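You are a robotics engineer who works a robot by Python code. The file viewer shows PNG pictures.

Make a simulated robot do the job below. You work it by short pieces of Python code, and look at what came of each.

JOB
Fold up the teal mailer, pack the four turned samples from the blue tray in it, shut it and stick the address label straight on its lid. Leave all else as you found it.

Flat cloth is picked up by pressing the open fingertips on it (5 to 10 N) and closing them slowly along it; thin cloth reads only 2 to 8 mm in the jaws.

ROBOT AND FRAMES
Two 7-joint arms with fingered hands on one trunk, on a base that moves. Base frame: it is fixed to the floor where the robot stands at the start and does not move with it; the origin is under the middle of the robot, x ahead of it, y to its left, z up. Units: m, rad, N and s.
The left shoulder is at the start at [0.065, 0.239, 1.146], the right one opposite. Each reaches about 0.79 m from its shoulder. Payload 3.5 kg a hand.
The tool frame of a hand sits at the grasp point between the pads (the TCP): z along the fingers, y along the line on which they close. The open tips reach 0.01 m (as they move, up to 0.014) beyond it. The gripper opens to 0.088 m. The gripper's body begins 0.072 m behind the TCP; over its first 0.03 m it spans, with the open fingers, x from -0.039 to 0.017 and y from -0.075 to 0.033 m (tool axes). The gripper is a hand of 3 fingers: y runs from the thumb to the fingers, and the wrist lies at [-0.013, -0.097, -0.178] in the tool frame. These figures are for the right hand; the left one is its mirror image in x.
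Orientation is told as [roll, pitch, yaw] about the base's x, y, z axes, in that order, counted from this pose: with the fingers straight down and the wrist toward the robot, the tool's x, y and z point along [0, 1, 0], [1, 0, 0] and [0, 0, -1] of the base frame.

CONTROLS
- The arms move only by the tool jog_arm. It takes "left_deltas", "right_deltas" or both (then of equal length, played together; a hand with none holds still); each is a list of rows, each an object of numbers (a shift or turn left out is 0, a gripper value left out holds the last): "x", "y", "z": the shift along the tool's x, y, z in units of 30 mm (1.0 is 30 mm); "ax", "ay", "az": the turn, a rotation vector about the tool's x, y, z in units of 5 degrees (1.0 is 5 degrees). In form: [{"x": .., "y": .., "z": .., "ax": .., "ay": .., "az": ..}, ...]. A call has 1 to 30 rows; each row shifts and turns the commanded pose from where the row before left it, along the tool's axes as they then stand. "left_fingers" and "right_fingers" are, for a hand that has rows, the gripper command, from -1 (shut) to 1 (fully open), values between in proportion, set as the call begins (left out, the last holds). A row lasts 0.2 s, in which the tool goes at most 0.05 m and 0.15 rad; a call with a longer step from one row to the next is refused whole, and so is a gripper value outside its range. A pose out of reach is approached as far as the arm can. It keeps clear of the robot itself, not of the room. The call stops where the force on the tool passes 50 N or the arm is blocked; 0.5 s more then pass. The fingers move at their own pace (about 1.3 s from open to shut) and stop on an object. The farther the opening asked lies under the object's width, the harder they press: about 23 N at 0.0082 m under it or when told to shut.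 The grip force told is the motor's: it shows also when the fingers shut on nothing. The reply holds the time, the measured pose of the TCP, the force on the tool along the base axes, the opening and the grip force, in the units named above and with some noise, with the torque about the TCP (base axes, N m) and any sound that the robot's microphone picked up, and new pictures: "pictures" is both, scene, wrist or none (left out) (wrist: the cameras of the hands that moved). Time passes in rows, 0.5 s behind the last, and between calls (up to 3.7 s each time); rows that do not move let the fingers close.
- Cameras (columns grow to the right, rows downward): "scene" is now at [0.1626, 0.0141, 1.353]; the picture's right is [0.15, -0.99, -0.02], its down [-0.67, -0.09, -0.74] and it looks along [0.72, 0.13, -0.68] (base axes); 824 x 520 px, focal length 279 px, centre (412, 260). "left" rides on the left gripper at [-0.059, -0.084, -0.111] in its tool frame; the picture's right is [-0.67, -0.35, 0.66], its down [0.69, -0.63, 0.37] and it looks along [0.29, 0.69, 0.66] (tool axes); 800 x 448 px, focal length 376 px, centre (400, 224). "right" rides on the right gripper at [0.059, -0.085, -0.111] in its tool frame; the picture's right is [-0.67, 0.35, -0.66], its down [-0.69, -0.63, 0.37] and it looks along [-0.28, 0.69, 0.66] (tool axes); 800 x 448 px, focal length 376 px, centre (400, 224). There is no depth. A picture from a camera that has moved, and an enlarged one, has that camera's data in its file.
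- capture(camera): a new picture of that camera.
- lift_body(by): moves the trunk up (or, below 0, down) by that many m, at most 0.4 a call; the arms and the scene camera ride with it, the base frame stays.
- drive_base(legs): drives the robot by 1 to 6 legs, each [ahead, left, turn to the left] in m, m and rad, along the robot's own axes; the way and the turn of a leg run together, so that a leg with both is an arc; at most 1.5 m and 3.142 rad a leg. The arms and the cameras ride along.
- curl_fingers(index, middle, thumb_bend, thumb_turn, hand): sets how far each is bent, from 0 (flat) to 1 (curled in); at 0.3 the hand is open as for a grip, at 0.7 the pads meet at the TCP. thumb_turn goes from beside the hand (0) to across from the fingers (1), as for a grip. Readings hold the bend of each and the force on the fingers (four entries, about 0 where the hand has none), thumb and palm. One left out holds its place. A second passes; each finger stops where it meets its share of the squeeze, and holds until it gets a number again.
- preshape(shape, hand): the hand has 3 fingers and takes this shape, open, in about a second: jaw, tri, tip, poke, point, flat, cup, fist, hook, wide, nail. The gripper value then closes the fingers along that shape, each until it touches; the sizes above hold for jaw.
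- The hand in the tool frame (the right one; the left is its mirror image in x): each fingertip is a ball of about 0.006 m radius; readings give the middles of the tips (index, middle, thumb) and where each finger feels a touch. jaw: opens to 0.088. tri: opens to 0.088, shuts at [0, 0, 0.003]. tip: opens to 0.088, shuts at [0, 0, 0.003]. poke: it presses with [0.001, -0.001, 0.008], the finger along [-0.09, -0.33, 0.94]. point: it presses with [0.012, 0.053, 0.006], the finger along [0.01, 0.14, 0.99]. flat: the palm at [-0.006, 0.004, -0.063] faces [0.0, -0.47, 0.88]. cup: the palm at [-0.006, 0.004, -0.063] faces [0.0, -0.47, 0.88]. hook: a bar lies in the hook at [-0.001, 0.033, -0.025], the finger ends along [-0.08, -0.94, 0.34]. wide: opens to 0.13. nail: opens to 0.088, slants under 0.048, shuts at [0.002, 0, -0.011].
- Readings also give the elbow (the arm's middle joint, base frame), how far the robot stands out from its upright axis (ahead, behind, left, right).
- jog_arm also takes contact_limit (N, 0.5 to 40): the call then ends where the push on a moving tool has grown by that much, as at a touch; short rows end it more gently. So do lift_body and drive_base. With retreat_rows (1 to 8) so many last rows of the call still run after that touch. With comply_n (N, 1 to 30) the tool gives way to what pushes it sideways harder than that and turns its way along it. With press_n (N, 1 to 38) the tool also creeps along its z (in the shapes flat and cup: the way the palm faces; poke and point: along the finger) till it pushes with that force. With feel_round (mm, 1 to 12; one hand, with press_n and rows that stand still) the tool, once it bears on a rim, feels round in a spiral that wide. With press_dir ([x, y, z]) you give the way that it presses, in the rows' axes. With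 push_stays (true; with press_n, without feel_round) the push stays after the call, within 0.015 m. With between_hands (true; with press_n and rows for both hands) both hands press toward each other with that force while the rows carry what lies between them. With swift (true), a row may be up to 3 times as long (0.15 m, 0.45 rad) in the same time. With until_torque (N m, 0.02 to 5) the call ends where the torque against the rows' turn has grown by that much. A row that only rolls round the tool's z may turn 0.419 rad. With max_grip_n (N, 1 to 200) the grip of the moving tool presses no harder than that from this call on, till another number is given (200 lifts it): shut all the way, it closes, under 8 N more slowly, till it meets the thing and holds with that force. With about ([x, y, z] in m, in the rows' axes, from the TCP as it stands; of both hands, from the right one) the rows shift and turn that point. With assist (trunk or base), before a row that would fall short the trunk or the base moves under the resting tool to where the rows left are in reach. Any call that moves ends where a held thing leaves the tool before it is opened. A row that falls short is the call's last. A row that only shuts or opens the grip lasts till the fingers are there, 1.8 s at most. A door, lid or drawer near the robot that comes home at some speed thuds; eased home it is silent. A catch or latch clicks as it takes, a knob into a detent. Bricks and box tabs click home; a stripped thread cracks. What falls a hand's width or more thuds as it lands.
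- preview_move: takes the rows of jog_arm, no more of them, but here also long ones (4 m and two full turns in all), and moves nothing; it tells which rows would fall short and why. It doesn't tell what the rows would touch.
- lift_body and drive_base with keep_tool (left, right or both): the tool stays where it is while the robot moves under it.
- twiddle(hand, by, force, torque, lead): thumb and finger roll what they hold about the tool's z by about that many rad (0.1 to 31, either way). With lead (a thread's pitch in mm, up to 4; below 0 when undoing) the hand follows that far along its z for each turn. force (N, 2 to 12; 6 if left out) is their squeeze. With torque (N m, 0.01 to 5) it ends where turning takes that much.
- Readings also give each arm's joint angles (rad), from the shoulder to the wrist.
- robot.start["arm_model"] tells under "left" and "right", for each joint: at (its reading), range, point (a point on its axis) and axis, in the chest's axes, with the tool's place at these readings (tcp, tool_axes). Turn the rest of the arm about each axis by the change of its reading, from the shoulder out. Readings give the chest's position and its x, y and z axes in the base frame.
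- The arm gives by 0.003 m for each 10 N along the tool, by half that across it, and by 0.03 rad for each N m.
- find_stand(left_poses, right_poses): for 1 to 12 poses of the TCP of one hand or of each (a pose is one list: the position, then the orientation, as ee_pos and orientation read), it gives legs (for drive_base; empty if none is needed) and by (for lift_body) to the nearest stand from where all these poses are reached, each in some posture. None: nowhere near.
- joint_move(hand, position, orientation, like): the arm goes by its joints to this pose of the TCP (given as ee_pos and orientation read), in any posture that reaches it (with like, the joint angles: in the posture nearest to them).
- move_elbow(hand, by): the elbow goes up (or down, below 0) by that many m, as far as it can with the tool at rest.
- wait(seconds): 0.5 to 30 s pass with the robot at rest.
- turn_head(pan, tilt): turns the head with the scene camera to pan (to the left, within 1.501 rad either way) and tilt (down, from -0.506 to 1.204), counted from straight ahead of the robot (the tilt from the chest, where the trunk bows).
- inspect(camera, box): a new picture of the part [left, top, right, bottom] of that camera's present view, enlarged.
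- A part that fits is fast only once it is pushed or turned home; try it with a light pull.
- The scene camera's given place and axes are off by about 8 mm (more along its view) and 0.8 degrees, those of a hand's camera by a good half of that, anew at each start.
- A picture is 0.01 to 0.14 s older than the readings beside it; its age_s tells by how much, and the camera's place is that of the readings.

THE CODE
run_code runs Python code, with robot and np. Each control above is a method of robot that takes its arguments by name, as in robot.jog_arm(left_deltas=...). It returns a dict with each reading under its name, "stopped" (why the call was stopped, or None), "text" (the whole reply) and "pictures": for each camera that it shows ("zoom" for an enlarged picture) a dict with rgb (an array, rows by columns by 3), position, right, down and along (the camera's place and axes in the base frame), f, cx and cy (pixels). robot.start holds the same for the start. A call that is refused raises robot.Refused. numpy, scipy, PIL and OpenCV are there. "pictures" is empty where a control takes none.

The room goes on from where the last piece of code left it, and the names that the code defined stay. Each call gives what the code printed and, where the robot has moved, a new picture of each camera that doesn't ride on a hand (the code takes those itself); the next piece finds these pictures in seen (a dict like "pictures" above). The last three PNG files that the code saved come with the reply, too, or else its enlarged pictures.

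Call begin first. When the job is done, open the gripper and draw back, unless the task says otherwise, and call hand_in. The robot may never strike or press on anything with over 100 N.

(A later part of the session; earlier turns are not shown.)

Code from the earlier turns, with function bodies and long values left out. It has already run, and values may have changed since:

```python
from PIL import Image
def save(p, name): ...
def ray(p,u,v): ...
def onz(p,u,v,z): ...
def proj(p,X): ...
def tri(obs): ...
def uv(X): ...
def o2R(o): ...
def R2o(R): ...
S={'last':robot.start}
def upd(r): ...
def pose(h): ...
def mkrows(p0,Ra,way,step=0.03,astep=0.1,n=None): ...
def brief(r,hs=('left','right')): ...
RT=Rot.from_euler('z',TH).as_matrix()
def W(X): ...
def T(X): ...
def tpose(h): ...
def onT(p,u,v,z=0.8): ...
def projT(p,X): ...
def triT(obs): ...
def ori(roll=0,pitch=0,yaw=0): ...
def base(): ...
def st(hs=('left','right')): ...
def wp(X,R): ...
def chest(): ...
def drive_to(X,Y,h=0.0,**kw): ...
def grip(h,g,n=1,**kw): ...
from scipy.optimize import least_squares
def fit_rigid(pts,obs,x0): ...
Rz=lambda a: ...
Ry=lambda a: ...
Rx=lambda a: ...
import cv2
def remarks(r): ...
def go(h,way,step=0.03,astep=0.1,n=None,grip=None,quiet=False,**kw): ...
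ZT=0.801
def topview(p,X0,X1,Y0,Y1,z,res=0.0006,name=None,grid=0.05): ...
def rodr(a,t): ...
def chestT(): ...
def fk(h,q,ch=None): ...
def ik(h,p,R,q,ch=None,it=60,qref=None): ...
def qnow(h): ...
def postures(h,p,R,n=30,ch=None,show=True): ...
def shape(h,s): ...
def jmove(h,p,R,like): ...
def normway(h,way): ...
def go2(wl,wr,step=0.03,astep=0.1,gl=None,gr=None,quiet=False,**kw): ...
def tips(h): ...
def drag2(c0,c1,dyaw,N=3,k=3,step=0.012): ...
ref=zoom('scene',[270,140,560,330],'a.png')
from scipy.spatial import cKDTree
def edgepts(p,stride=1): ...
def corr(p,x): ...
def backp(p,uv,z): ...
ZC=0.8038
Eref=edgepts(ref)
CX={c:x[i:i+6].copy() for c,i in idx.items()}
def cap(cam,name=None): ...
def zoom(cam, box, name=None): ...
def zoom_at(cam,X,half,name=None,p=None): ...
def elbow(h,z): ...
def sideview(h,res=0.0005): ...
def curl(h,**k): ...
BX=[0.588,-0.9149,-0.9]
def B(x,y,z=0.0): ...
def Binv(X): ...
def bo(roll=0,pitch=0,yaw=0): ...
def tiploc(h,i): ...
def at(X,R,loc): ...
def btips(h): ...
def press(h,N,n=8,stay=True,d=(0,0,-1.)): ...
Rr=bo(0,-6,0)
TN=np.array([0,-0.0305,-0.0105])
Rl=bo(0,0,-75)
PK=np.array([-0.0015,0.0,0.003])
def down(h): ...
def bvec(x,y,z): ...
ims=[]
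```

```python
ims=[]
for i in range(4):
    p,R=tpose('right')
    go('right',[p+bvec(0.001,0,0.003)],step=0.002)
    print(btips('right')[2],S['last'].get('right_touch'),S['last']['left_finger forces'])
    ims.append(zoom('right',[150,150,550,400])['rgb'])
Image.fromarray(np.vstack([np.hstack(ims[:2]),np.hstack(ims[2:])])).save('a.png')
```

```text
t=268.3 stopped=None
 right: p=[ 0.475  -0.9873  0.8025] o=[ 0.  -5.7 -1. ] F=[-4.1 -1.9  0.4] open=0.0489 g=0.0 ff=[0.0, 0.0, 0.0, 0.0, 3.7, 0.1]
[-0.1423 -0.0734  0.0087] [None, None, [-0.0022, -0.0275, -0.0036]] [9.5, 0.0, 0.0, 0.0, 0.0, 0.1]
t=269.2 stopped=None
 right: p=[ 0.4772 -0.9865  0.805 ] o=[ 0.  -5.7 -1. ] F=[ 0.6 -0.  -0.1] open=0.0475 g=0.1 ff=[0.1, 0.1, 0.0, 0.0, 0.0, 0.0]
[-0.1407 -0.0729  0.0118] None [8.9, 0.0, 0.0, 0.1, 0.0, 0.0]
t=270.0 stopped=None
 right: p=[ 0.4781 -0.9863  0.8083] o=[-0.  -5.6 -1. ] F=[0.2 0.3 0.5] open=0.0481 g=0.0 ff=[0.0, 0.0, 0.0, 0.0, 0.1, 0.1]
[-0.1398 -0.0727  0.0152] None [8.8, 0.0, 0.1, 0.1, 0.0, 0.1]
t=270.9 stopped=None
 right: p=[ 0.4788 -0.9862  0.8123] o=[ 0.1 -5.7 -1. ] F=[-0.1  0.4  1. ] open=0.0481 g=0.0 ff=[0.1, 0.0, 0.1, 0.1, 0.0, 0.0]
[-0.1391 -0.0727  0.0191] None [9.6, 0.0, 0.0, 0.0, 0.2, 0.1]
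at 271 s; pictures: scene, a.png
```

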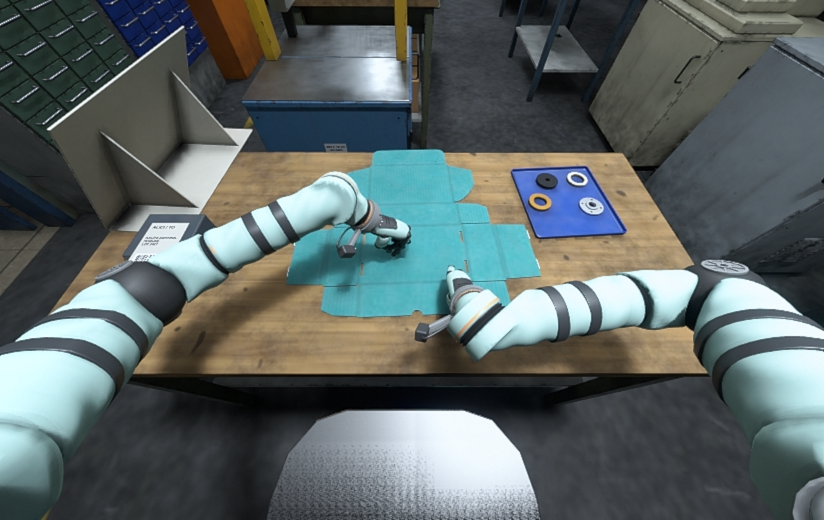

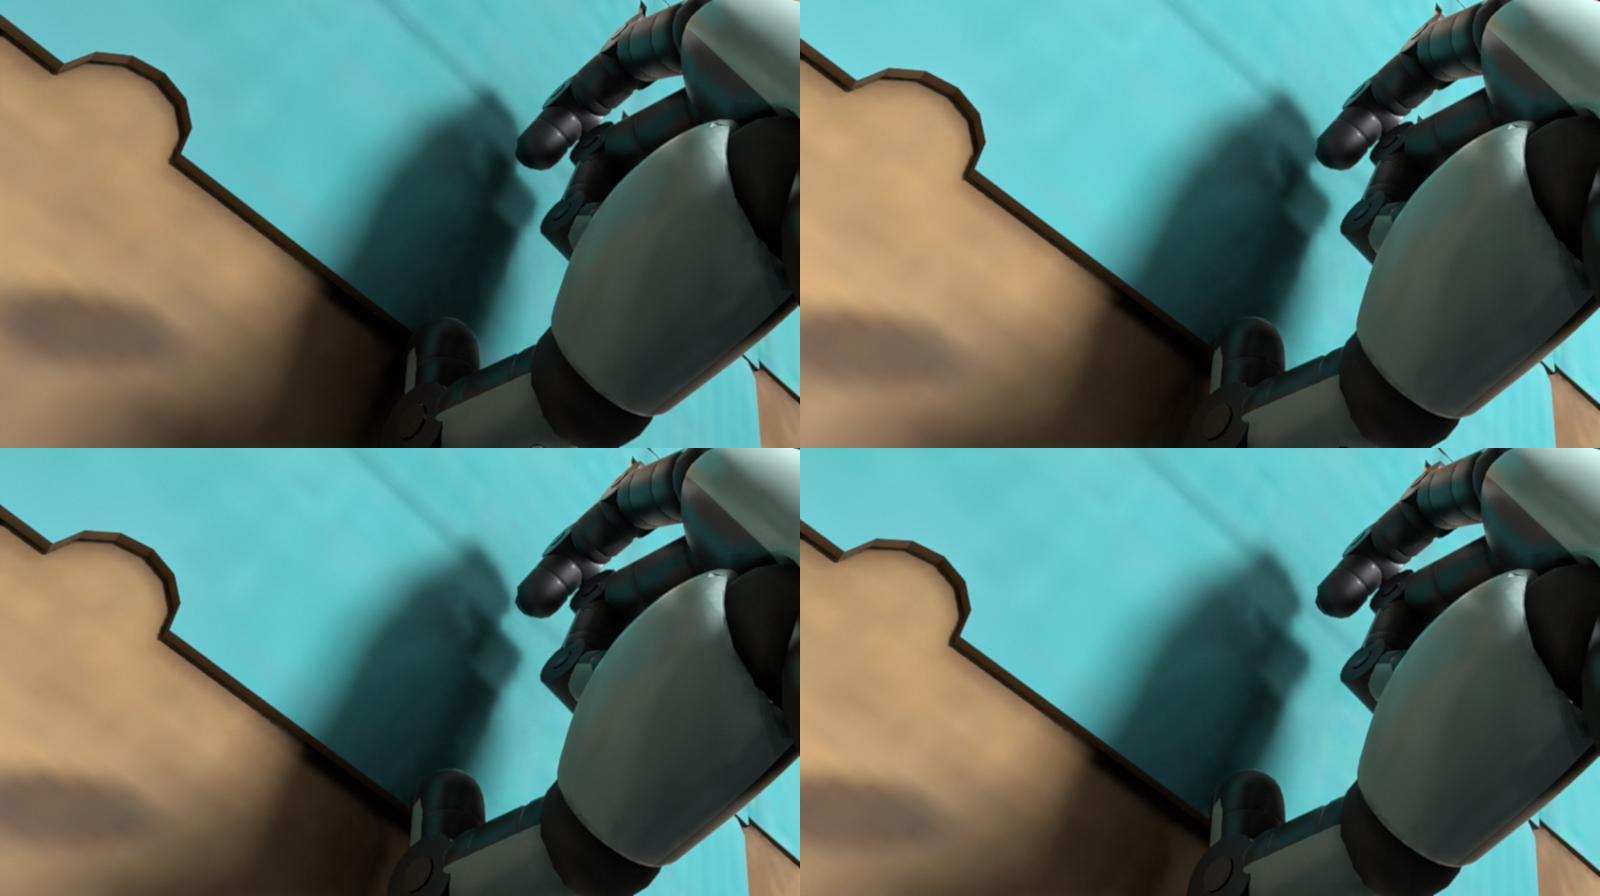

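```python
TK=0.0027
PAN={}
def addp(n,par,h0,h1,poly): PAN[n]=dict(par=par,h0=np.array([*h0,TK/2]) if h0 else None,h1=np.array([*h1,TK/2]) if h1 else None,poly=np.array(poly,float))
addp('base',None,None,None,[(-.0775,-.121),(-.0775,.121),(.0775,.121),(.0775,-.121)])
addp('F','base',(-.0775,-.1),(-.0775,.1),[(-.0775,-.1175),(-.1512,-.1175),(-.1512,.1175),(-.0775,.1175)])
addp('K','base',(.0775,.1),(.0775,-.1),[(.0775,-.1175),(.151,-.1175),(.151,.1175),(.0775,.1175)])
addp('lid','K',(.151,.1),(.151,-.1),[(.151,-.11),(.3035,-.11),(.3035,.11),(.151,.11)])
addp('tuck','lid',(.3035,.1),(.3035,-.1),[(.3035,-.105),(.351,-.105),(.365,-.099),(.371,-.085),(.371,.085),(.365,.099),(.351,.105),(.3035,.105)])
for s,c in ((1,'L'),(-1,'R')):
    for par,sx in (('F',-1),('K',1)):
        addp('e'+par+c,par,(-s*.1,s*.1175),(s*.1,s*.1175),[(sx*.080,s*.1175),(sx*.080,s*.191),(sx*.133,s*.191),(sx*.146,s*.166),(sx*.149,s*.1175)])
    addp('d'+c,'lid',(-s*.1,s*.11),(s*.1,s*.11),[(.153,s*.11),(.16,s*.129),(.18,s*.15),(.218,s*.174),(.275,s*.174),(.296,s*.11)])
    addp('o'+c,'base',(-s*.1,s*.121),(s*.1,s*.121),[(-.079,s*.121),(-.079,s*.1935),(.079,s*.1935),(.079,s*.121)])
    addp('s'+c,'o'+c,(-s*.1,s*.1935),(s*.1,s*.1935),[(-.075,s*.1935),(-.075,s*.2),(.075,s*.2),(.075,s*.1935)])
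    addp('i'+c,'s'+c,(-s*.1,s*.2),(s*.1,s*.2),[(-.075,s*.2),(-.0725,s*.2715),(.0725,s*.2715),(.075,s*.2)])
ANG={n:0.0 for n in PAN if n!='base'}
def ptf(n,ang):
    P=PAN[n]
    if P['par'] is None: return np.eye(3),np.zeros(3)
    R,t=ptf(P['par'],ang); a=P['h1']-P['h0']; a/=np.linalg.norm(a); Q=rodr(a,np.radians(ang[n]))
    return R@Q, t+R@(P['h0']-Q@P['h0'])
def ppt(n,x,y,z=TK,ang=None):
    R,t=ptf(n,ang or ANG); return R@np.array([x,y,z])+t
def Bx(bx,v): 
    R=Rz(bx[2]) if len(bx)==3 else Rz(bx[2])@Ry(bx[4])@Rx(bx[5])
    return np.array([bx[0],bx[1],ZT+(bx[3] if len(bx)>3 else 0)])+R@np.array(v)
def overlay(p,name=None,ang=None,bx=None,col=(255,0,0),hands=True):
    ang=ang or ANG; bx=bx if bx is not None else BX; im=p['rgb'].copy()
    for n,P in PAN.items():
        pts=np.array([projT(p,Bx(bx,ppt(n,x,y,TK/2,ang))) for x,y in P['poly']])
        if np.abs(pts).max()<5000: cv2.polylines(im,[np.round((pts-0.5)*8).astype(np.int32)],True,col,1,cv2.LINE_AA,3)
    if name: Image.fromarray(im).save(name)
    return im
def fitbox(obs,free,bx=None,show=True,apply=True):
    # obs: (picture, panel, x, y, u, v); free: names of angles, or 'pose', 'tilt'
    bx0=list(bx if bx is not None else BX); names=[f for f in free if f in ANG]
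    if 'tilt' in free and len(bx0)==3: bx0+=[0,0,0]
    def unpack(v):
        b=list(bx0); a=dict(ANG); k=0
        if 'pose' in free: b[0]+=v[0]/1000; b[1]+=v[1]/1000; b[2]+=v[2]; k=3
        if 'tilt' in free: b[3]+=v[k]/1000; b[4]+=v[k+1]; b[5]+=v[k+2]; k+=3
        for n,d in zip(names,v[k:]): a[n]+=d
        return b,a
    def res(v):
        b,a=unpack(v); return np.r_[np.concatenate([projT(p,Bx(b,ppt(n,x,y,TK/2,a)))-[u,w] for p,n,x,y,u,w in obs]),v*0.01]
    nv=len(names)+3*('pose' in free)+3*('tilt' in free)
    s=least_squares(res,np.zeros(nv),loss='soft_l1',f_scale=3); b,a=unpack(s.x)
    if show: print('box',np.round(b,4),{n:round(a[n],1) for n in names},'res',np.round(s.fun[:-nv]).astype(int))
    if apply: BX[:]=b[:3]; ANG.update(a)
    return b,a
# outline template of the flat blank, in the box frame
_P=backp(corr(ref,CX['scene']),Eref,ZC)[:,:2]; TEMPL=(_P-np.array([0.588,-0.9149]))@Rz(-0.9)[:2,:2]
def fitflat(p,sel=None,init=None):
    Tm=TEMPL if sel is None else TEMPL[sel(TEMPL)]
    tree=cKDTree(Tm); P=backp(p,edgepts(p),ZC)[:,:2]; b=np.array(init if init is not None else BX,float)
    for thr in [0.03]*8+[0.015]*8+[0.006]*10+[0.003]*15:
        Q=(P-b[:2])@Rz(b[2])[:2,:2]; d,j=tree.query(Q); ok=d<thr
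        A_=Tm[j[ok]]; B_=P[ok]; ca,cb=A_.mean(0),B_.mean(0); H=(A_-ca).T@(B_-cb); th=np.arctan2(H[0,1]-H[1,0],H[0,0]+H[1,1])
        b[2]=np.degrees(th); b[:2]=cb-Rz(b[2])[:2,:2]@ca
    print('flat fit',b,ok.sum(),len(P),round(d[ok].mean()*1000,2)); BX[:]=list(b); return b
pl,Rl=tpose('left'); pr,Rr=tpose('right')
go2([pl+[0,0,0.04],([0.50,-0.62,0.93],ori(0,0,-30))],[pr+[0,0,0.04],([0.50,-1.22,0.93],ori(0,0,30))])
shape('right','poke')
pz=zoom_at('scene',B(0.03,0,0),0.36); fitflat(pz,init=[0.6,-0.91,4]); overlay(pz,'a.png');
```

```text
t=274.3 stopped=None
 left: p=[ 0.4962 -0.6194  0.9266] o=[  0.2  -0.1 -30. ] F=[-0.1  0.4 -0.2] open=0.0 g=0.1 ff=[0.0, 0.0, 0.0, 0.1, 0.0, 0.0]
 right: p=[ 0.4974 -1.22    0.9283] o=[-0.2  0.  29.7] F=[-0.3  0.5  0. ] open=0.0481 g=0.1 ff=[0.0, 0.0, 0.0, 0.0, 0.0, 0.0]
flat fit [ 0.5969 -0.9131  2.011 ] 1869 1871 0.47
at 276 s; pictures: scene, a.png
```

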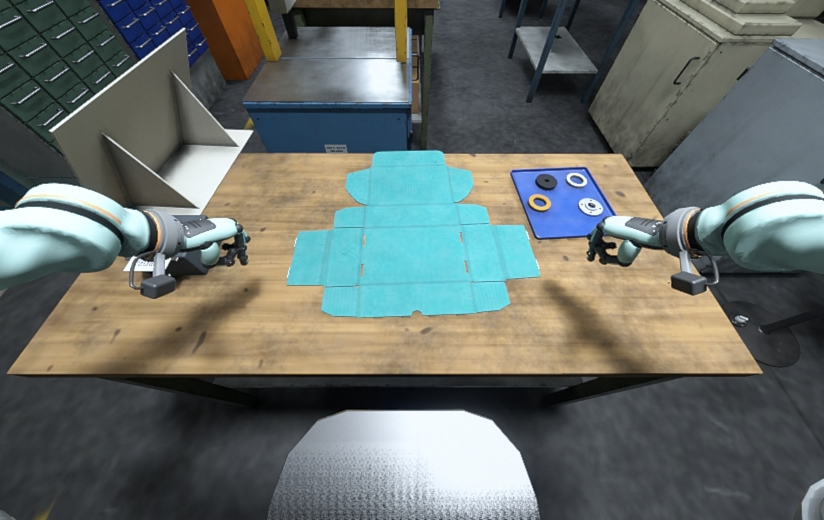

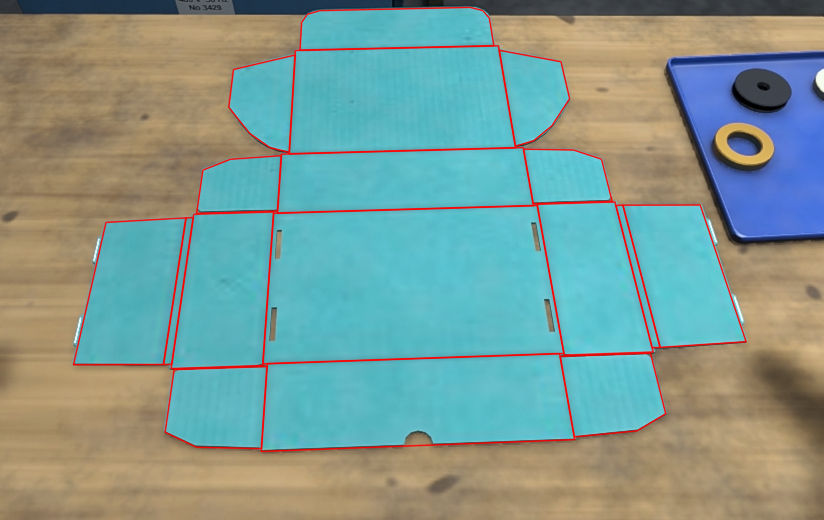

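```python
pq=cap('scene'); print(onT(pq,100,374.5,ZT),onT(pq,700,374.5,ZT))
PKL=np.array([-0.0015,0.0,0.003]); PKR=np.array([0.0015,0.0,0.003])
Rl=bo(0,0,-20); Rr=bo(0,0,20)
go2([at(B(0.04,0.16,0.06),Rl,PKL),at(B(0.04,0.16,0.014),Rl,PKL)],[at(B(0.04,-0.16,0.06),Rr,PKR),at(B(0.04,-0.16,0.014),Rr,PKR)],quiet=True)
r=upd(robot.jog_arm(left_deltas=[{}]*8,right_deltas=[{}]*8,press_n=4,press_dir=[0,0,1]))
drag2(BX[:2],(0.445,-0.90),-BX[2],N=4)
pl,Rl=tpose('left'); pr,Rr=tpose('right')
go2([pl+[0,0,0.04],([0.52,-0.60,0.95],ori(0,0,-30))],[pr+[0,0,0.04],([0.52,-1.2,0.95],ori(0,0,30))],quiet=True)
drive_to(-0.04,-0.90)
r=upd(robot.turn_head(pan=0,tilt=0.8))
pz=zoom_at('scene',[0.47,-0.9,0.8],0.38); fitflat(pz,init=[0.45,-0.9,0]); overlay(pz,'a.png'); chest()
```

```text
[ 0.3396 -0.3561  0.801 ] [ 0.3338 -1.4217  0.801 ]
t=284.7 stopped=None
 left: p=[ 0.4855 -0.7385  0.8112] o=[ -0.4  -0.3 -17.9] F=[1.6 0.8 1.5] open=0.0 g=0.0 ff=[1.5, 0.0, 0.0, 0.0, 0.0, 0.0]
 right: p=[ 0.4865 -1.0616  0.81  ] o=[-0.2 -0.3 22.2] F=[ 1.1 -0.   3. ] open=0.0 g=0.0 ff=[8.0, 0.1, 0.0, 0.1, 0.1, 0.1]
drive None [-0.0438 -0.9054  0.002 ]
flat fit [ 0.4236 -0.9046 -0.3606] 149 1396 1.41
chest [-0.0286 -0.902   1.1475] bow 8.2 travel [-0.225, 0.23] base [-0.0436 -0.9054  0.002 ] out [0.475, 0.254, 0.602, 0.599] elbows [ 0.089  -0.37    1.1622] [ 0.0913 -1.4283  1.2176]
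at 290 s; pictures: scene, a.png
```

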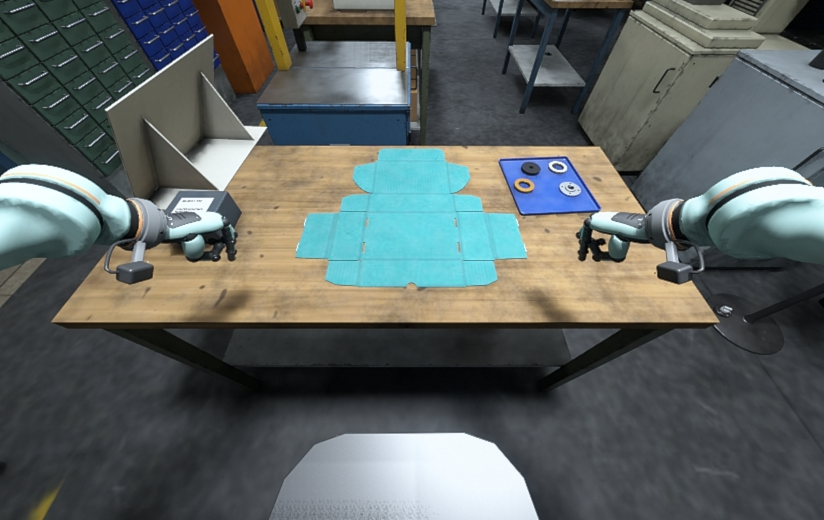

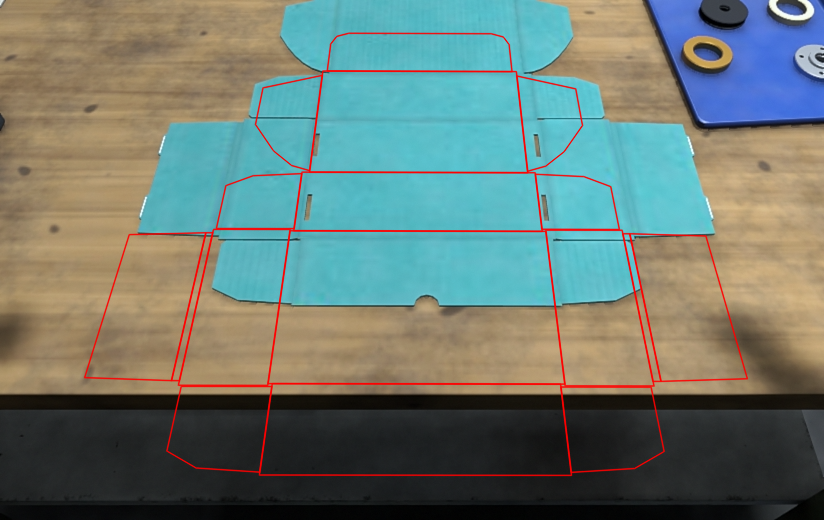

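```python
fitflat(pz,init=[0.57,-0.905,0])
Rl=bo(0,-25,-15); Rr=bo(0,-25,15)
go2([at(B(0.0,0.16,0.06),Rl,PKL),at(B(0.0,0.16,0.014),Rl,PKL)],[at(B(0.0,-0.16,0.06),Rr,PKR),at(B(0.0,-0.16,0.014),Rr,PKR)],quiet=True)
r=upd(robot.jog_arm(left_deltas=[{}]*8,right_deltas=[{}]*8,press_n=5,press_dir=down('left'))); st()
print(btips('left')[0],btips('right')[0],r.get('left_touch'),r['left_fingertips'][0])
drag2(BX[:2],(0.445,-0.90),-BX[2],N=5,step=0.008)
pz=zoom_at('scene',[0.47,-0.9,0.8],0.38); fitflat(pz,init=[0.45,-0.9,0]); overlay(pz,'a.png'); chest()
```

```text
flat fit [ 0.57   -0.9138 -0.2676] 1396 1396 0.47
t=294.2 stopped=None
 left: p=[ 0.5701 -0.7539  0.8109] o=[  0.3 -25.1 -15.4] F=[-1.3  0.7  5.9] open=0.0 g=0.1 ff=[5.9, 0.1, 0.1, 0.0, 0.0, 0.0]
 right: p=[ 0.5676 -1.075   0.8105] o=[ -0.2 -25.3  14.9] F=[-0.9 -0.5  5.6] open=0.0 g=0.0 ff=[5.8, 0.0, 0.1, 0.1, 0.1, 0.0]
[0.0009 0.1575 0.0084] [-0.0005 -0.1593  0.0074] [[-0.0039, 0.0029, 0.009], None, None] [-0.0019, 0.0013, 0.0023]
t=298.3 stopped=None
 left: p=[ 0.4447 -0.7401  0.8086] o=[  0.3 -25.1 -15.4] F=[0.9 1.  3.7] open=0.0 g=0.1 ff=[4.4, 0.1, 0.0, 0.1, 0.1, 0.0]
 right: p=[ 0.4435 -1.0616  0.8086] o=[ -0.2 -25.2  14.8] F=[ 0.1 -0.3  5. ] open=0.0 g=0.1 ff=[4.2, 0.1, 0.0, 0.1, 0.0, 0.0]
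flat fit [ 0.4922 -0.9077  0.6134] 302 1304 1.19
chest [-0.0296 -0.9014  1.1482] bow 8.2 travel [-0.225, 0.23] base [-0.0436 -0.9054  0.002 ] out [0.516, 0.254, 0.493, 0.525] elbows [ 0.0874 -0.4831  0.9081] [ 0.132  -1.3538  0.9632]
at 298 s; pictures: scene, a.png
```

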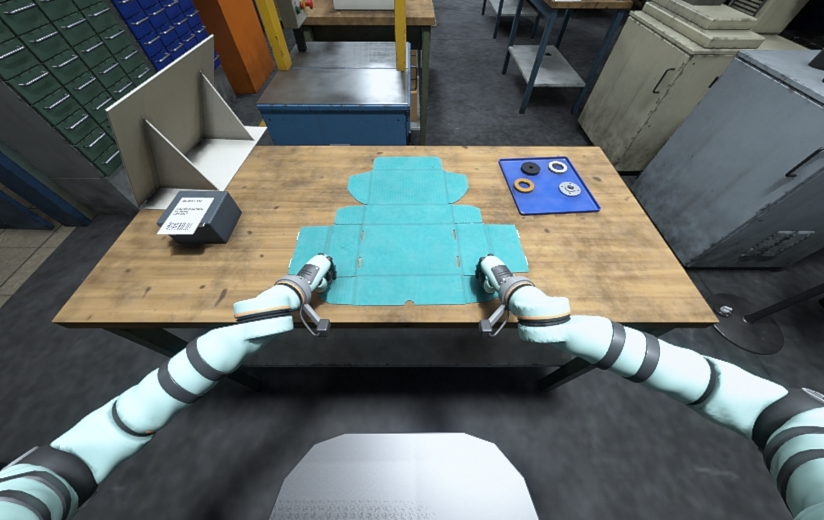

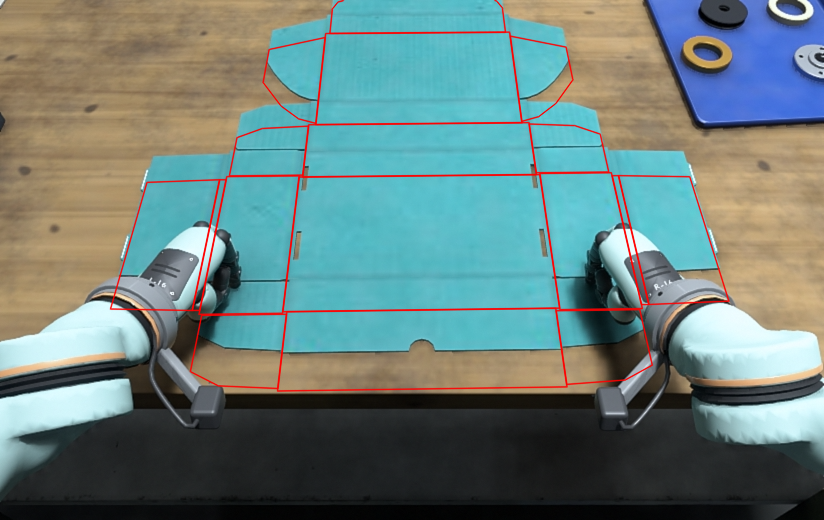

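```python
pl,Rl=tpose('left'); pr,Rr=tpose('right')
go2([pl+[0,0,0.03]],[pr+[0,0,0.03]],quiet=True)
pz=zoom_at('scene',[0.52,-0.9,0.8],0.38); fitflat(pz,init=[0.525,-0.905,0])
Rl=bo(0,-15,-10); Rr=bo(0,-15,10)
go2([at(B(0.088,0.238,0.04),Rl,PKL),at(B(0.088,0.238,0.011),Rl,PKL)],[at(B(0.088,-0.238,0.04),Rr,PKR),at(B(0.088,-0.238,0.011),Rr,PKR)],quiet=True)
r=upd(robot.jog_arm(left_deltas=[{}]*10,right_deltas=[{}]*10,press_n=2.5,press_dir=down('left'))); st()
print(btips('left')[0],btips('right')[0])
pl,Rl=tpose('left'); pr,Rr=tpose('right')
xt=0.445+0.074+0.005
go2([pl+[xt-tips('left')[0][0],0,0]],[pr+[xt-tips('right')[0][0],0,0]],step=0.008,press_n=2.5,press_dir=down('left'))
pz=zoom_at('scene',[0.47,-0.9,0.8],0.38); fitflat(pz,init=[0.45,-0.905,0]); overlay(pz,'a.png');
```

```text
flat fit [ 0.5239 -0.9069  0.8134] 1380 1553 0.5
t=304.4 stopped=None
 left: p=[ 0.609  -0.6672  0.807 ] o=[  0.1 -15.2  -9. ] F=[-0.5 -1.1  3. ] open=0.0 g=0.1 ff=[3.0, 0.1, 0.1, 0.0, 0.0, 0.1]
 right: p=[ 0.614  -1.1456  0.8067] o=[  0.1 -15.4  10.8] F=[0.6 0.5 2.9] open=0.0 g=0.2 ff=[3.8, 0.1, 0.0, 0.0, 0.0, 0.1]
[0.0888 0.2368 0.0035] [ 0.0869 -0.2378  0.0024]
t=307.3 stopped=None
 left: p=[ 0.5217 -0.6664  0.8087] o=[  0.1 -15.2  -9.1] F=[0.6 0.5 1.3] open=0.0 g=0.1 ff=[1.6, 0.0, 0.0, 0.0, 0.1, 0.0]
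 right: p=[ 0.525  -1.1458  0.8084] o=[ -0.  -15.4  10.8] F=[1.1 0.6 1. ] open=0.0 g=0.1 ff=[1.0, 0.0, 0.0, 0.0, 0.1, 0.0]
flat fit [ 0.4449 -0.9056  0.0626] 907 1068 0.55
at 307 s; pictures: scene, a.png
```

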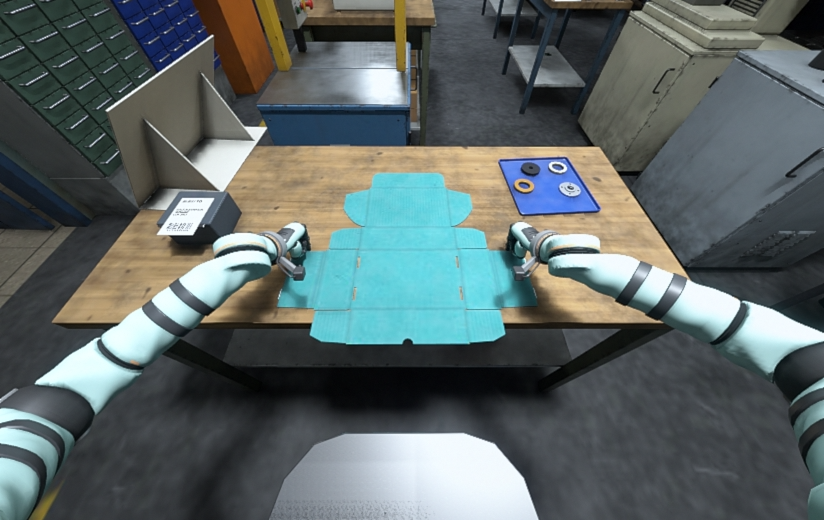

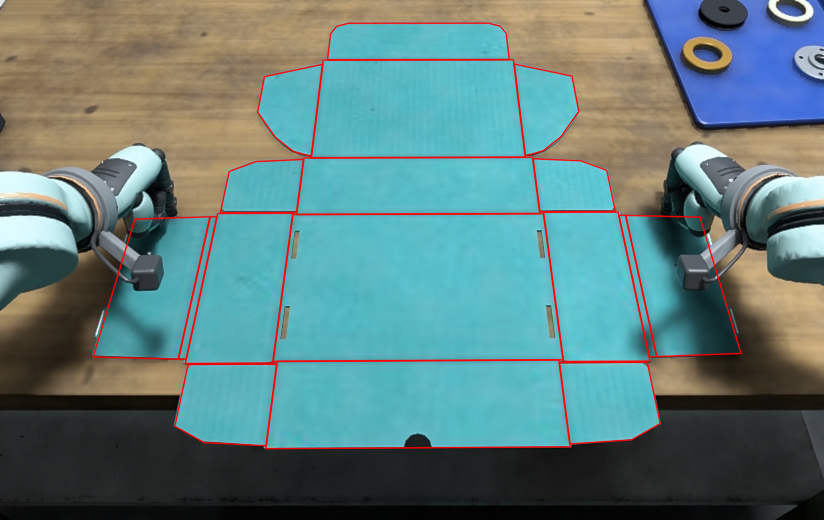

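```python
pl,Rl=tpose('left'); pr,Rr=tpose('right')
go2([pl+[0,0,0.05]],[pr+[0,0,0.05]],quiet=True)
shape('left','jaw'); shape('right','nail')
Rl=bo(0,0,-80)
go('left',[(B(-0.005,0.06,0.07),Rl),(B(-0.005,0.06,0.018),Rl)],grip=1)
press('left',8)
def A(**k): a=dict(ANG); a.update(k); return a
Rr=bo(0,-25,0)
def fw(th,r=0.063,y=-0.05,gap=0.006): return at(B(*ppt('F',-0.0775-r,y,-gap,A(F=th))),Rr,TN)
go('right',[at(B(-0.17,-0.05,0.06),Rr,TN),at(B(-0.17,-0.05,-0.011),Rr,TN)],grip=0.1)
go('right',[at(B(-0.141,-0.05,-0.011),Rr,TN)],step=0.008,contact_limit=3)
print(btips('right')); cap('right','a.png')
for th in (5,10,20,30,45):
    go('right',[fw(th)],step=0.008,quiet=True); r=S['last']; print(th,r['right_finger forces'],np.round(T(r['right_contact_force']),1),r['left_finger forces'])
cap('right','b.png'); pz=zoom_at('scene',B(-0.03,0,0),0.3); overlay(pz,'c.png',A(F=45));
```

```text
t=313.5 stopped=None
 left: p=[ 0.4398 -0.8444  0.8195] o=[ -0.   -0.3 -80. ] F=[ 1.3 -0.  -0.2] open=0.0807 g=0.0 ff=[0.1, 0.1, 0.1, 0.0, 0.0, 0.0]
t=315.3 stopped=None
 left: p=[ 0.4386 -0.8455  0.8122] o=[  0.2  -0.9 -80.1] F=[-0.6  2.2  7.7] open=0.0801 g=0.1 ff=[0.1, 7.5, 0.0, 0.1, 0.2, 0.0]
  tips [-0.0032  0.0099  0.0098 -0.0153  0.1085  0.0096]
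t=318.4 stopped=None
 right: p=[ 0.3087 -0.9556  0.7927] o=[ -0.1 -25.   -0.3] F=[-0.6  0.8  0.2] open=0.0487 g=0.0 ff=[0.0, 0.0, 0.0, 0.0, 0.0, 0.0]
t=319.9 stopped=None
 right: p=[ 0.3342 -0.9544  0.7937] o=[  0.5 -24.9   0.2] F=[0.4 0.3 0. ] open=0.0487 g=0.1 ff=[0.1, 0.0, 0.0, 0.1, 0.0, 0.0]
[[-0.0885 -0.0489  0.0138]
 [-0.1298 -0.0569  0.0266]
 [-0.144  -0.0483 -0.0106]]
5 [0.0, 0.0, 0.1, 0.0, 1.6, 0.1] [-1.4 -0.1 -1.7] [0.1, 8.7, 0.0, 0.0, 0.0, 0.0]
10 [0.0, 0.0, 0.0, 0.0, 2.8, 0.0] [-0.6 -0.8 -2.4] [0.0, 7.4, 0.0, 0.1, 0.3, 0.1]
20 [0.0, 0.1, 0.0, 0.1, 3.4, 0.0] [-1.4 -0.3 -4.2] [0.1, 8.5, 0.0, 0.0, 0.8, 0.0]
30 [0.0, 0.0, 0.1, 0.1, 4.7, 0.1] [-1.  -0.7 -5.1] [0.0, 9.9, 0.0, 0.0, 2.2, 0.0]
45 [0.1, 0.0, 0.0, 0.0, 5.1, 0.1] [-2.8 -1.7 -2.8] [0.0, 4.9, 0.0, 0.0, 4.4, 0.0]
at 325 s; pictures: scene, a.png, b.png, c.png
```

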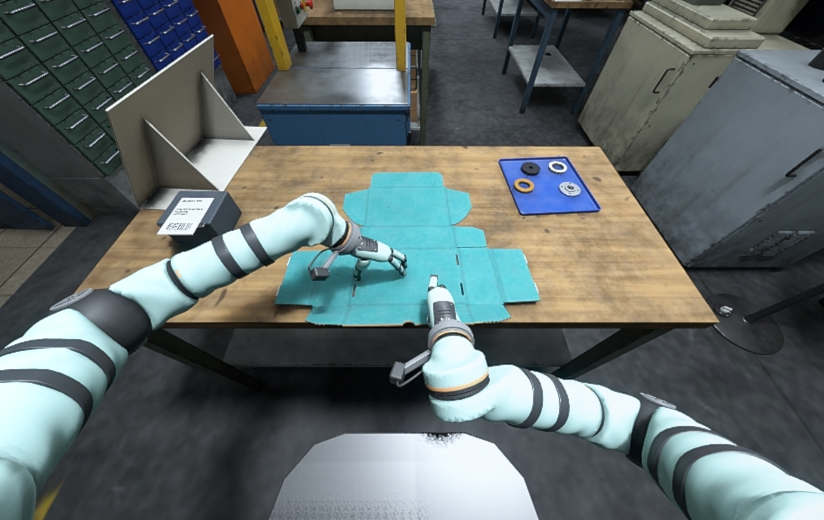

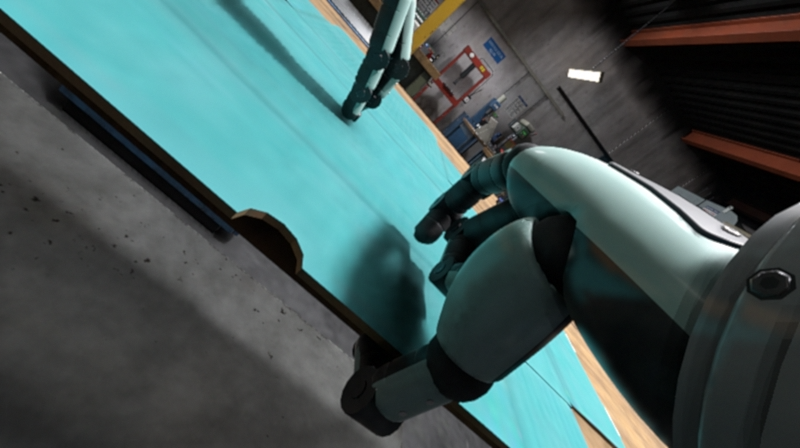

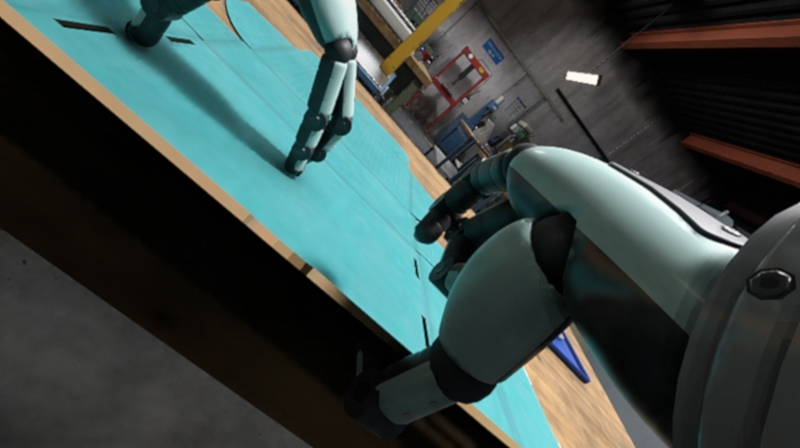

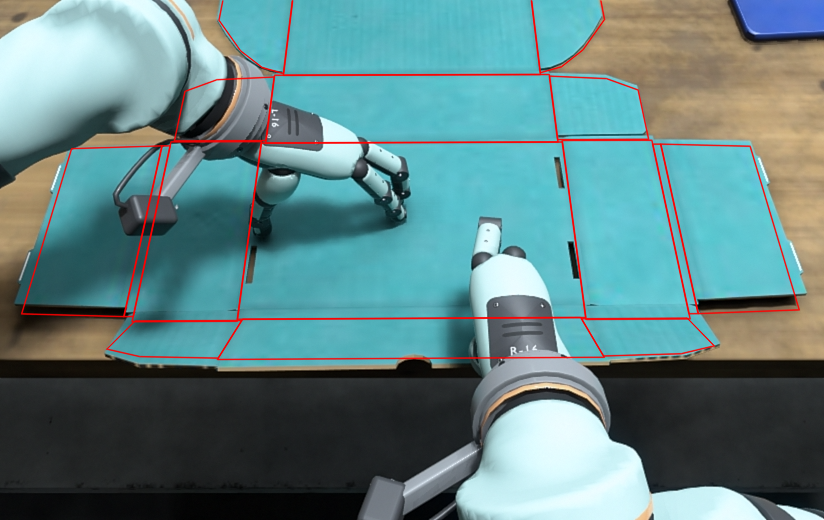

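```python
for th in (40,35,30,25,20,15,10,5):
    go('right',[fw(th)],step=0.008,quiet=True); r=S['last']; print(th,r['right_finger forces'][4],r['left_finger forces'],btips('left')[[0,2],2])
    if r['right_finger forces'][4]<0.25: break
pz=zoom_at('scene',B(-0.03,0,0),0.3); overlay(pz,'c.png',A(F=th));
```

```text
40 3.1 [0.0, 5.4, 0.1, 0.1, 2.3, 0.0] [0.0139 0.0144]
35 2.0 [0.1, 4.0, 0.1, 0.1, 1.4, 0.1] [0.0132 0.0132]
30 1.9 [0.0, 4.6, 0.0, 0.1, 0.7, 0.0] [0.0108 0.0098]
25 1.7 [0.0, 5.8, 0.1, 0.0, 0.0, 0.0] [0.01   0.0106]
20 0.9 [0.0, 4.7, 0.0, 0.1, 0.4, 0.0] [0.0083 0.0078]
15 0.3 [0.1, 8.1, 0.0, 0.1, 0.3, 0.0] [0.009  0.0079]
10 0.1 [0.0, 8.1, 0.0, 0.0, 0.2, 0.0] [0.0091 0.008 ]
at 333 s; pictures: scene, c.png
```

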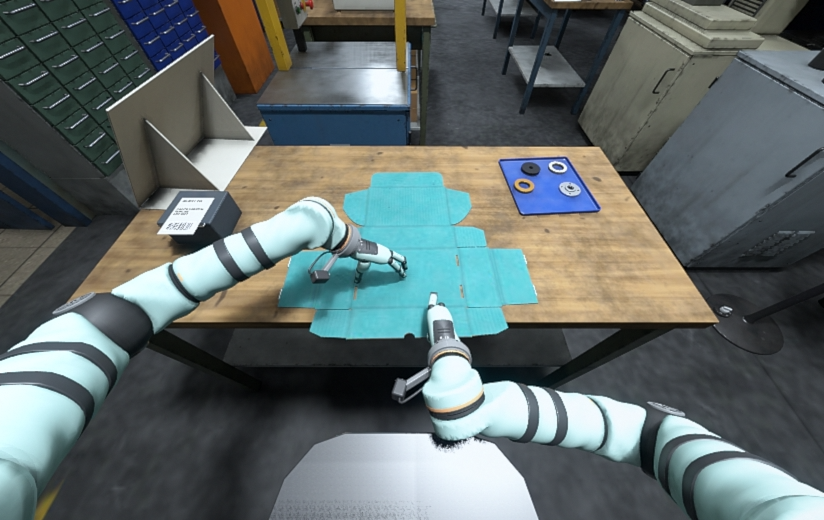

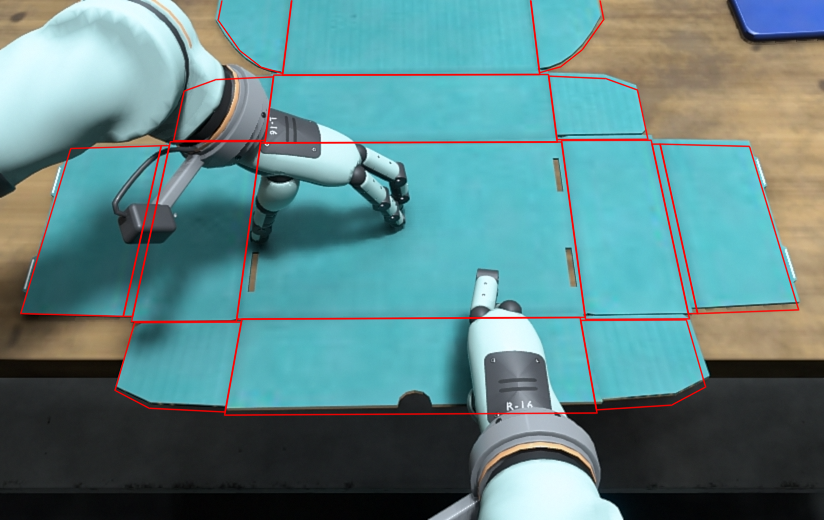

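```python
p,R=tpose('left')
go('left',[p+[0,0,0.012],(B(-0.022,0.06,0.024),bo(0,2,-85)),B(-0.022,0.06,0.016)],quiet=True)
press('left',16)
BX[0]+=0.001; BX[2]+=0.4
for th in (20,35,50,65,80,95,110,120):
    go('right',[fw(th-7.5),fw(th)],step=0.008,quiet=True); r=S['last']; print(th,r['right_finger forces'],np.round(T(r['right_contact_force']),1),r['left_finger forces'],btips('left')[[0,2],2],btips('right')[2])
    if max(r['right_finger forces'])>10: break
cap('right','b.png'); pz=zoom_at('scene',B(-0.03,0,0),0.3); overlay(pz,'c.png',A(F=th));
```

```text
t=337.9 stopped=None
 left: p=[ 0.4212 -0.8482  0.8121] o=[ -0.1   1.3 -84.6] F=[-1.1  2.9 15.6] open=0.0852 g=0.0 ff=[0.1, 15.2, 0.0, 0.0, 0.0, 0.0]
  tips [-0.0245  0.0073  0.0078 -0.0284  0.1074  0.0109]
20 [0.0, 0.0, 0.1, 0.0, 1.7, 0.1] [ 0.   0.1 -2.4] [0.1, 17.0, 0.0, 0.0, 0.1, 0.0] [0.008  0.0111] [-0.1397 -0.0484  0.0155]
35 [0.1, 0.0, 0.1, 0.0, 4.1, 0.0] [-1.5 -0.  -4.7] [0.1, 13.8, 0.0, 0.1, 0.0, 0.1] [0.009 0.012] [-0.1337 -0.0507  0.0304]
50 [0.1, 0.0, 0.0, 0.0, 4.7, 0.0] [-2.7 -1.9 -4.8] [0.0, 16.5, 0.1, 0.1, 0.1, 0.0] [0.0094 0.0124] [-0.1235 -0.0507  0.0456]
65 [0.0, 0.1, 0.1, 0.0, 4.1, 0.1] [-2.3  0.1 -3.5] [0.0, 16.9, 0.0, 0.0, 0.0, 0.0] [0.0097 0.0125] [-0.1119 -0.0488  0.0561]
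80 [0.0, 0.0, 0.0, 0.1, 3.6, 0.1] [-4.4  0.1 -2.5] [0.0, 15.7, 0.1, 0.0, 0.0, 0.0] [0.0093 0.0123] [-0.0978 -0.0506  0.0615]
95 [0.1, 0.0, 0.0, 0.0, 3.8, 0.0] [-4.1  1.2 -0.7] [0.0, 15.0, 0.0, 0.0, 0.1, 0.0] [0.0089 0.0119] [-0.0806 -0.051   0.0664]
110 [0.0, 0.0, 0.1, 0.1, 3.4, 0.0] [-3.9 -0.2 -0.2] [0.0, 13.9, 0.1, 0.1, 0.0, 0.0] [0.0085 0.0117] [-0.0622 -0.0504  0.063 ]
120 [0.0, 0.0, 0.0, 0.1, 3.9, 0.1] [-3.1 -0.5  2.4] [0.0, 16.2, 0.1, 0.1, 0.0, 0.0] [0.0086 0.0117] [-0.0549 -0.0499  0.0607]
at 347 s; pictures: scene, b.png, c.png
```

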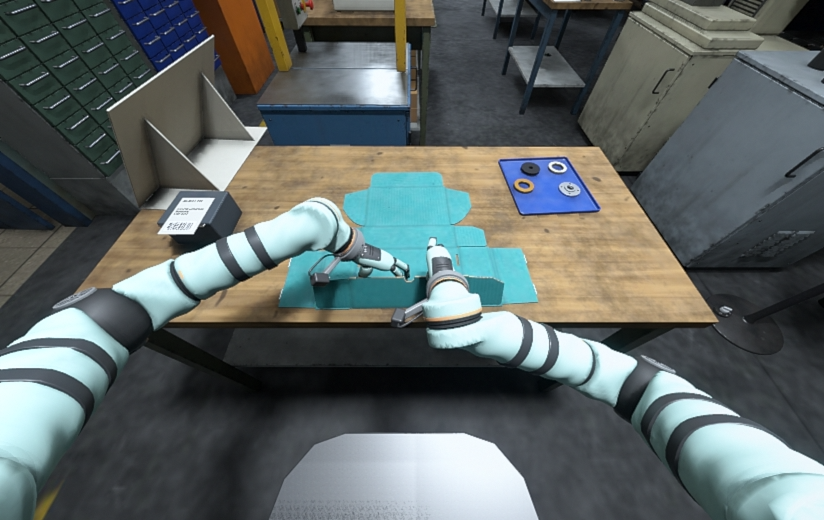

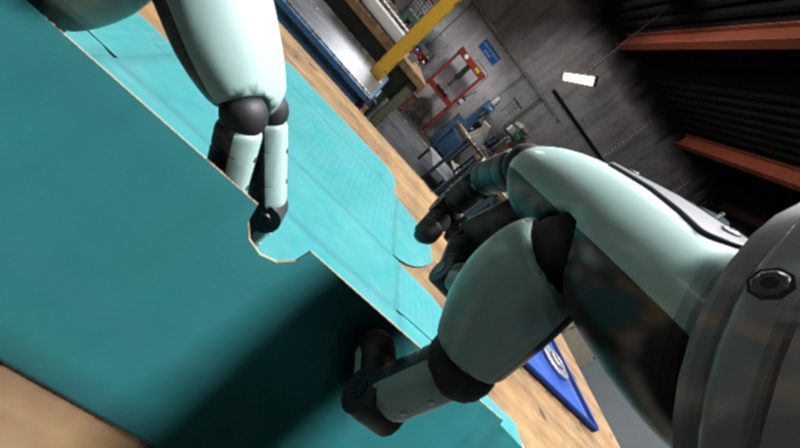

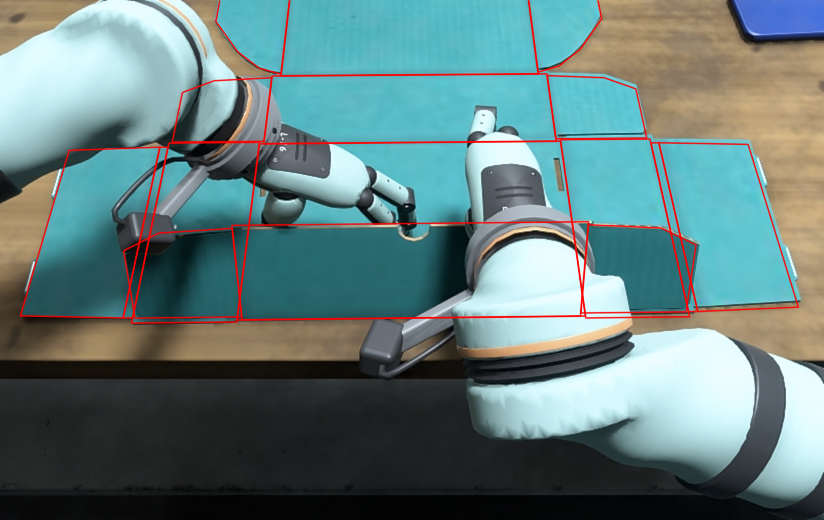

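```python
for th in (113,106,100,95,90,85,80,75,70,65,60,55):
    go('right',[fw(th)],step=0.008,quiet=True); r=S['last']; print(th,r['right_finger forces'][4])
    if r['right_finger forces'][4]<0.2: break
go('right',[fw(th-12,gap=0.012)],quiet=True)
upd(robot.wait(seconds=3))
pz=zoom_at('scene',B(-0.03,0,0),0.3); overlay(pz,'c.png',A(F=th));
```

```text
113 2.5
106 2.3
100 1.3
95 1.0
90 1.3
85 0.4
80 0.0
at 356 s; pictures: scene, c.png
```

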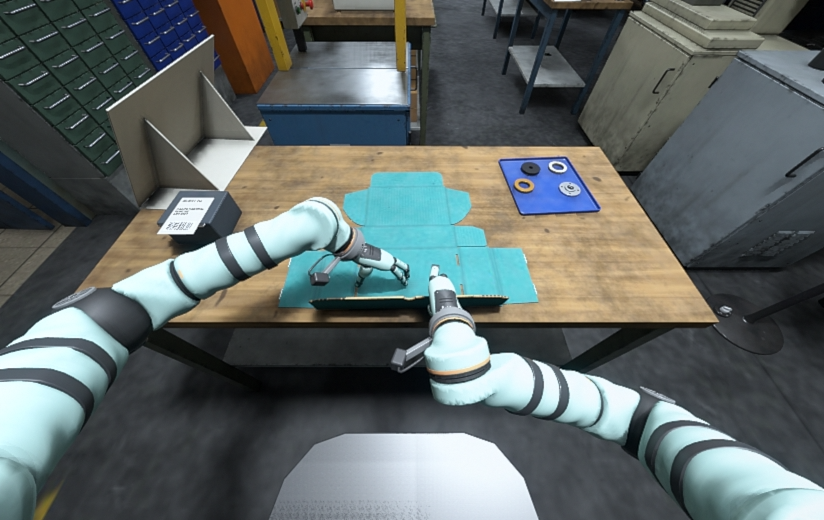

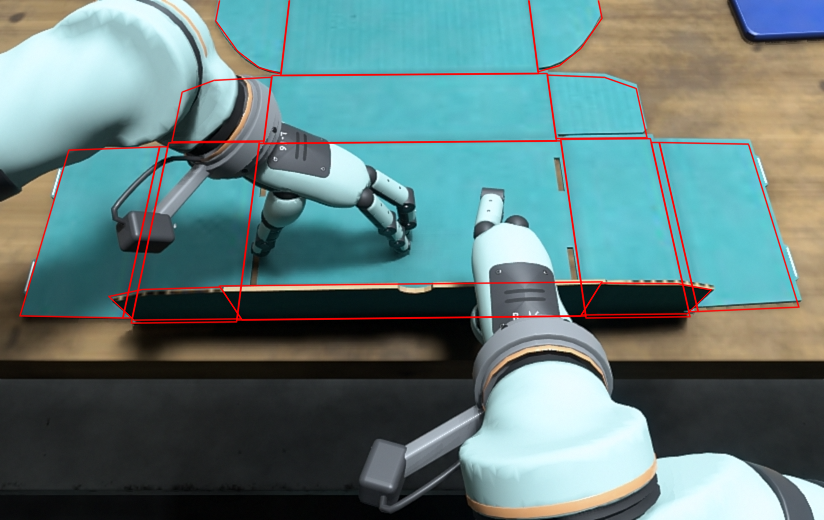

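```python
p,R=tpose('left')
go('left',[p+[0,0,0.012],(B(0.015,0.06,0.024),bo(0,-1,-85)),B(0.015,0.06,0.016)],quiet=True)
press('left',14)
go('right',[fw(t) for t in (80,90,100,110,120,125,130)],step=0.008); print(btips('right')[2])
upd(robot.wait(seconds=1))
go('right',[fw(t) for t in (120,110,100,90,80)]+[fw(70,gap=0.012)],step=0.012)
pz=zoom_at('scene',B(-0.03,0,0),0.25); overlay(pz,'c.png',A(F=90));
```

```text
t=359.0 stopped=None
 left: p=[ 0.4593 -0.8434  0.8117] o=[  0.2  -0.9 -84.6] F=[-0.3  5.3 14.9] open=0.0858 g=0.0 ff=[0.1, 14.3, 0.0, 0.0, 0.0, 0.0]
  tips [0.0126 0.0118 0.0092 0.0095 0.112  0.0085]
t=362.1 stopped=None
 right: p=[ 0.4338 -0.9572  0.8594] o=[  0.  -24.9  -0.2] F=[-3.6 -0.8  0.6] open=0.0482 g=0.1 ff=[0.1, 0.0, 0.1, 0.1, 4.3, 0.0]
[-0.0449 -0.0518  0.0556]
t=364.9 stopped=None
 right: p=[ 0.3678 -0.957   0.8598] o=[ -0.5 -25.3   0.6] F=[ 0.4  0.3 -0.3] open=0.0485 g=0.1 ff=[0.0, 0.0, 0.0, 0.0, 0.0, 0.0]
at 365 s; pictures: scene, c.png
```

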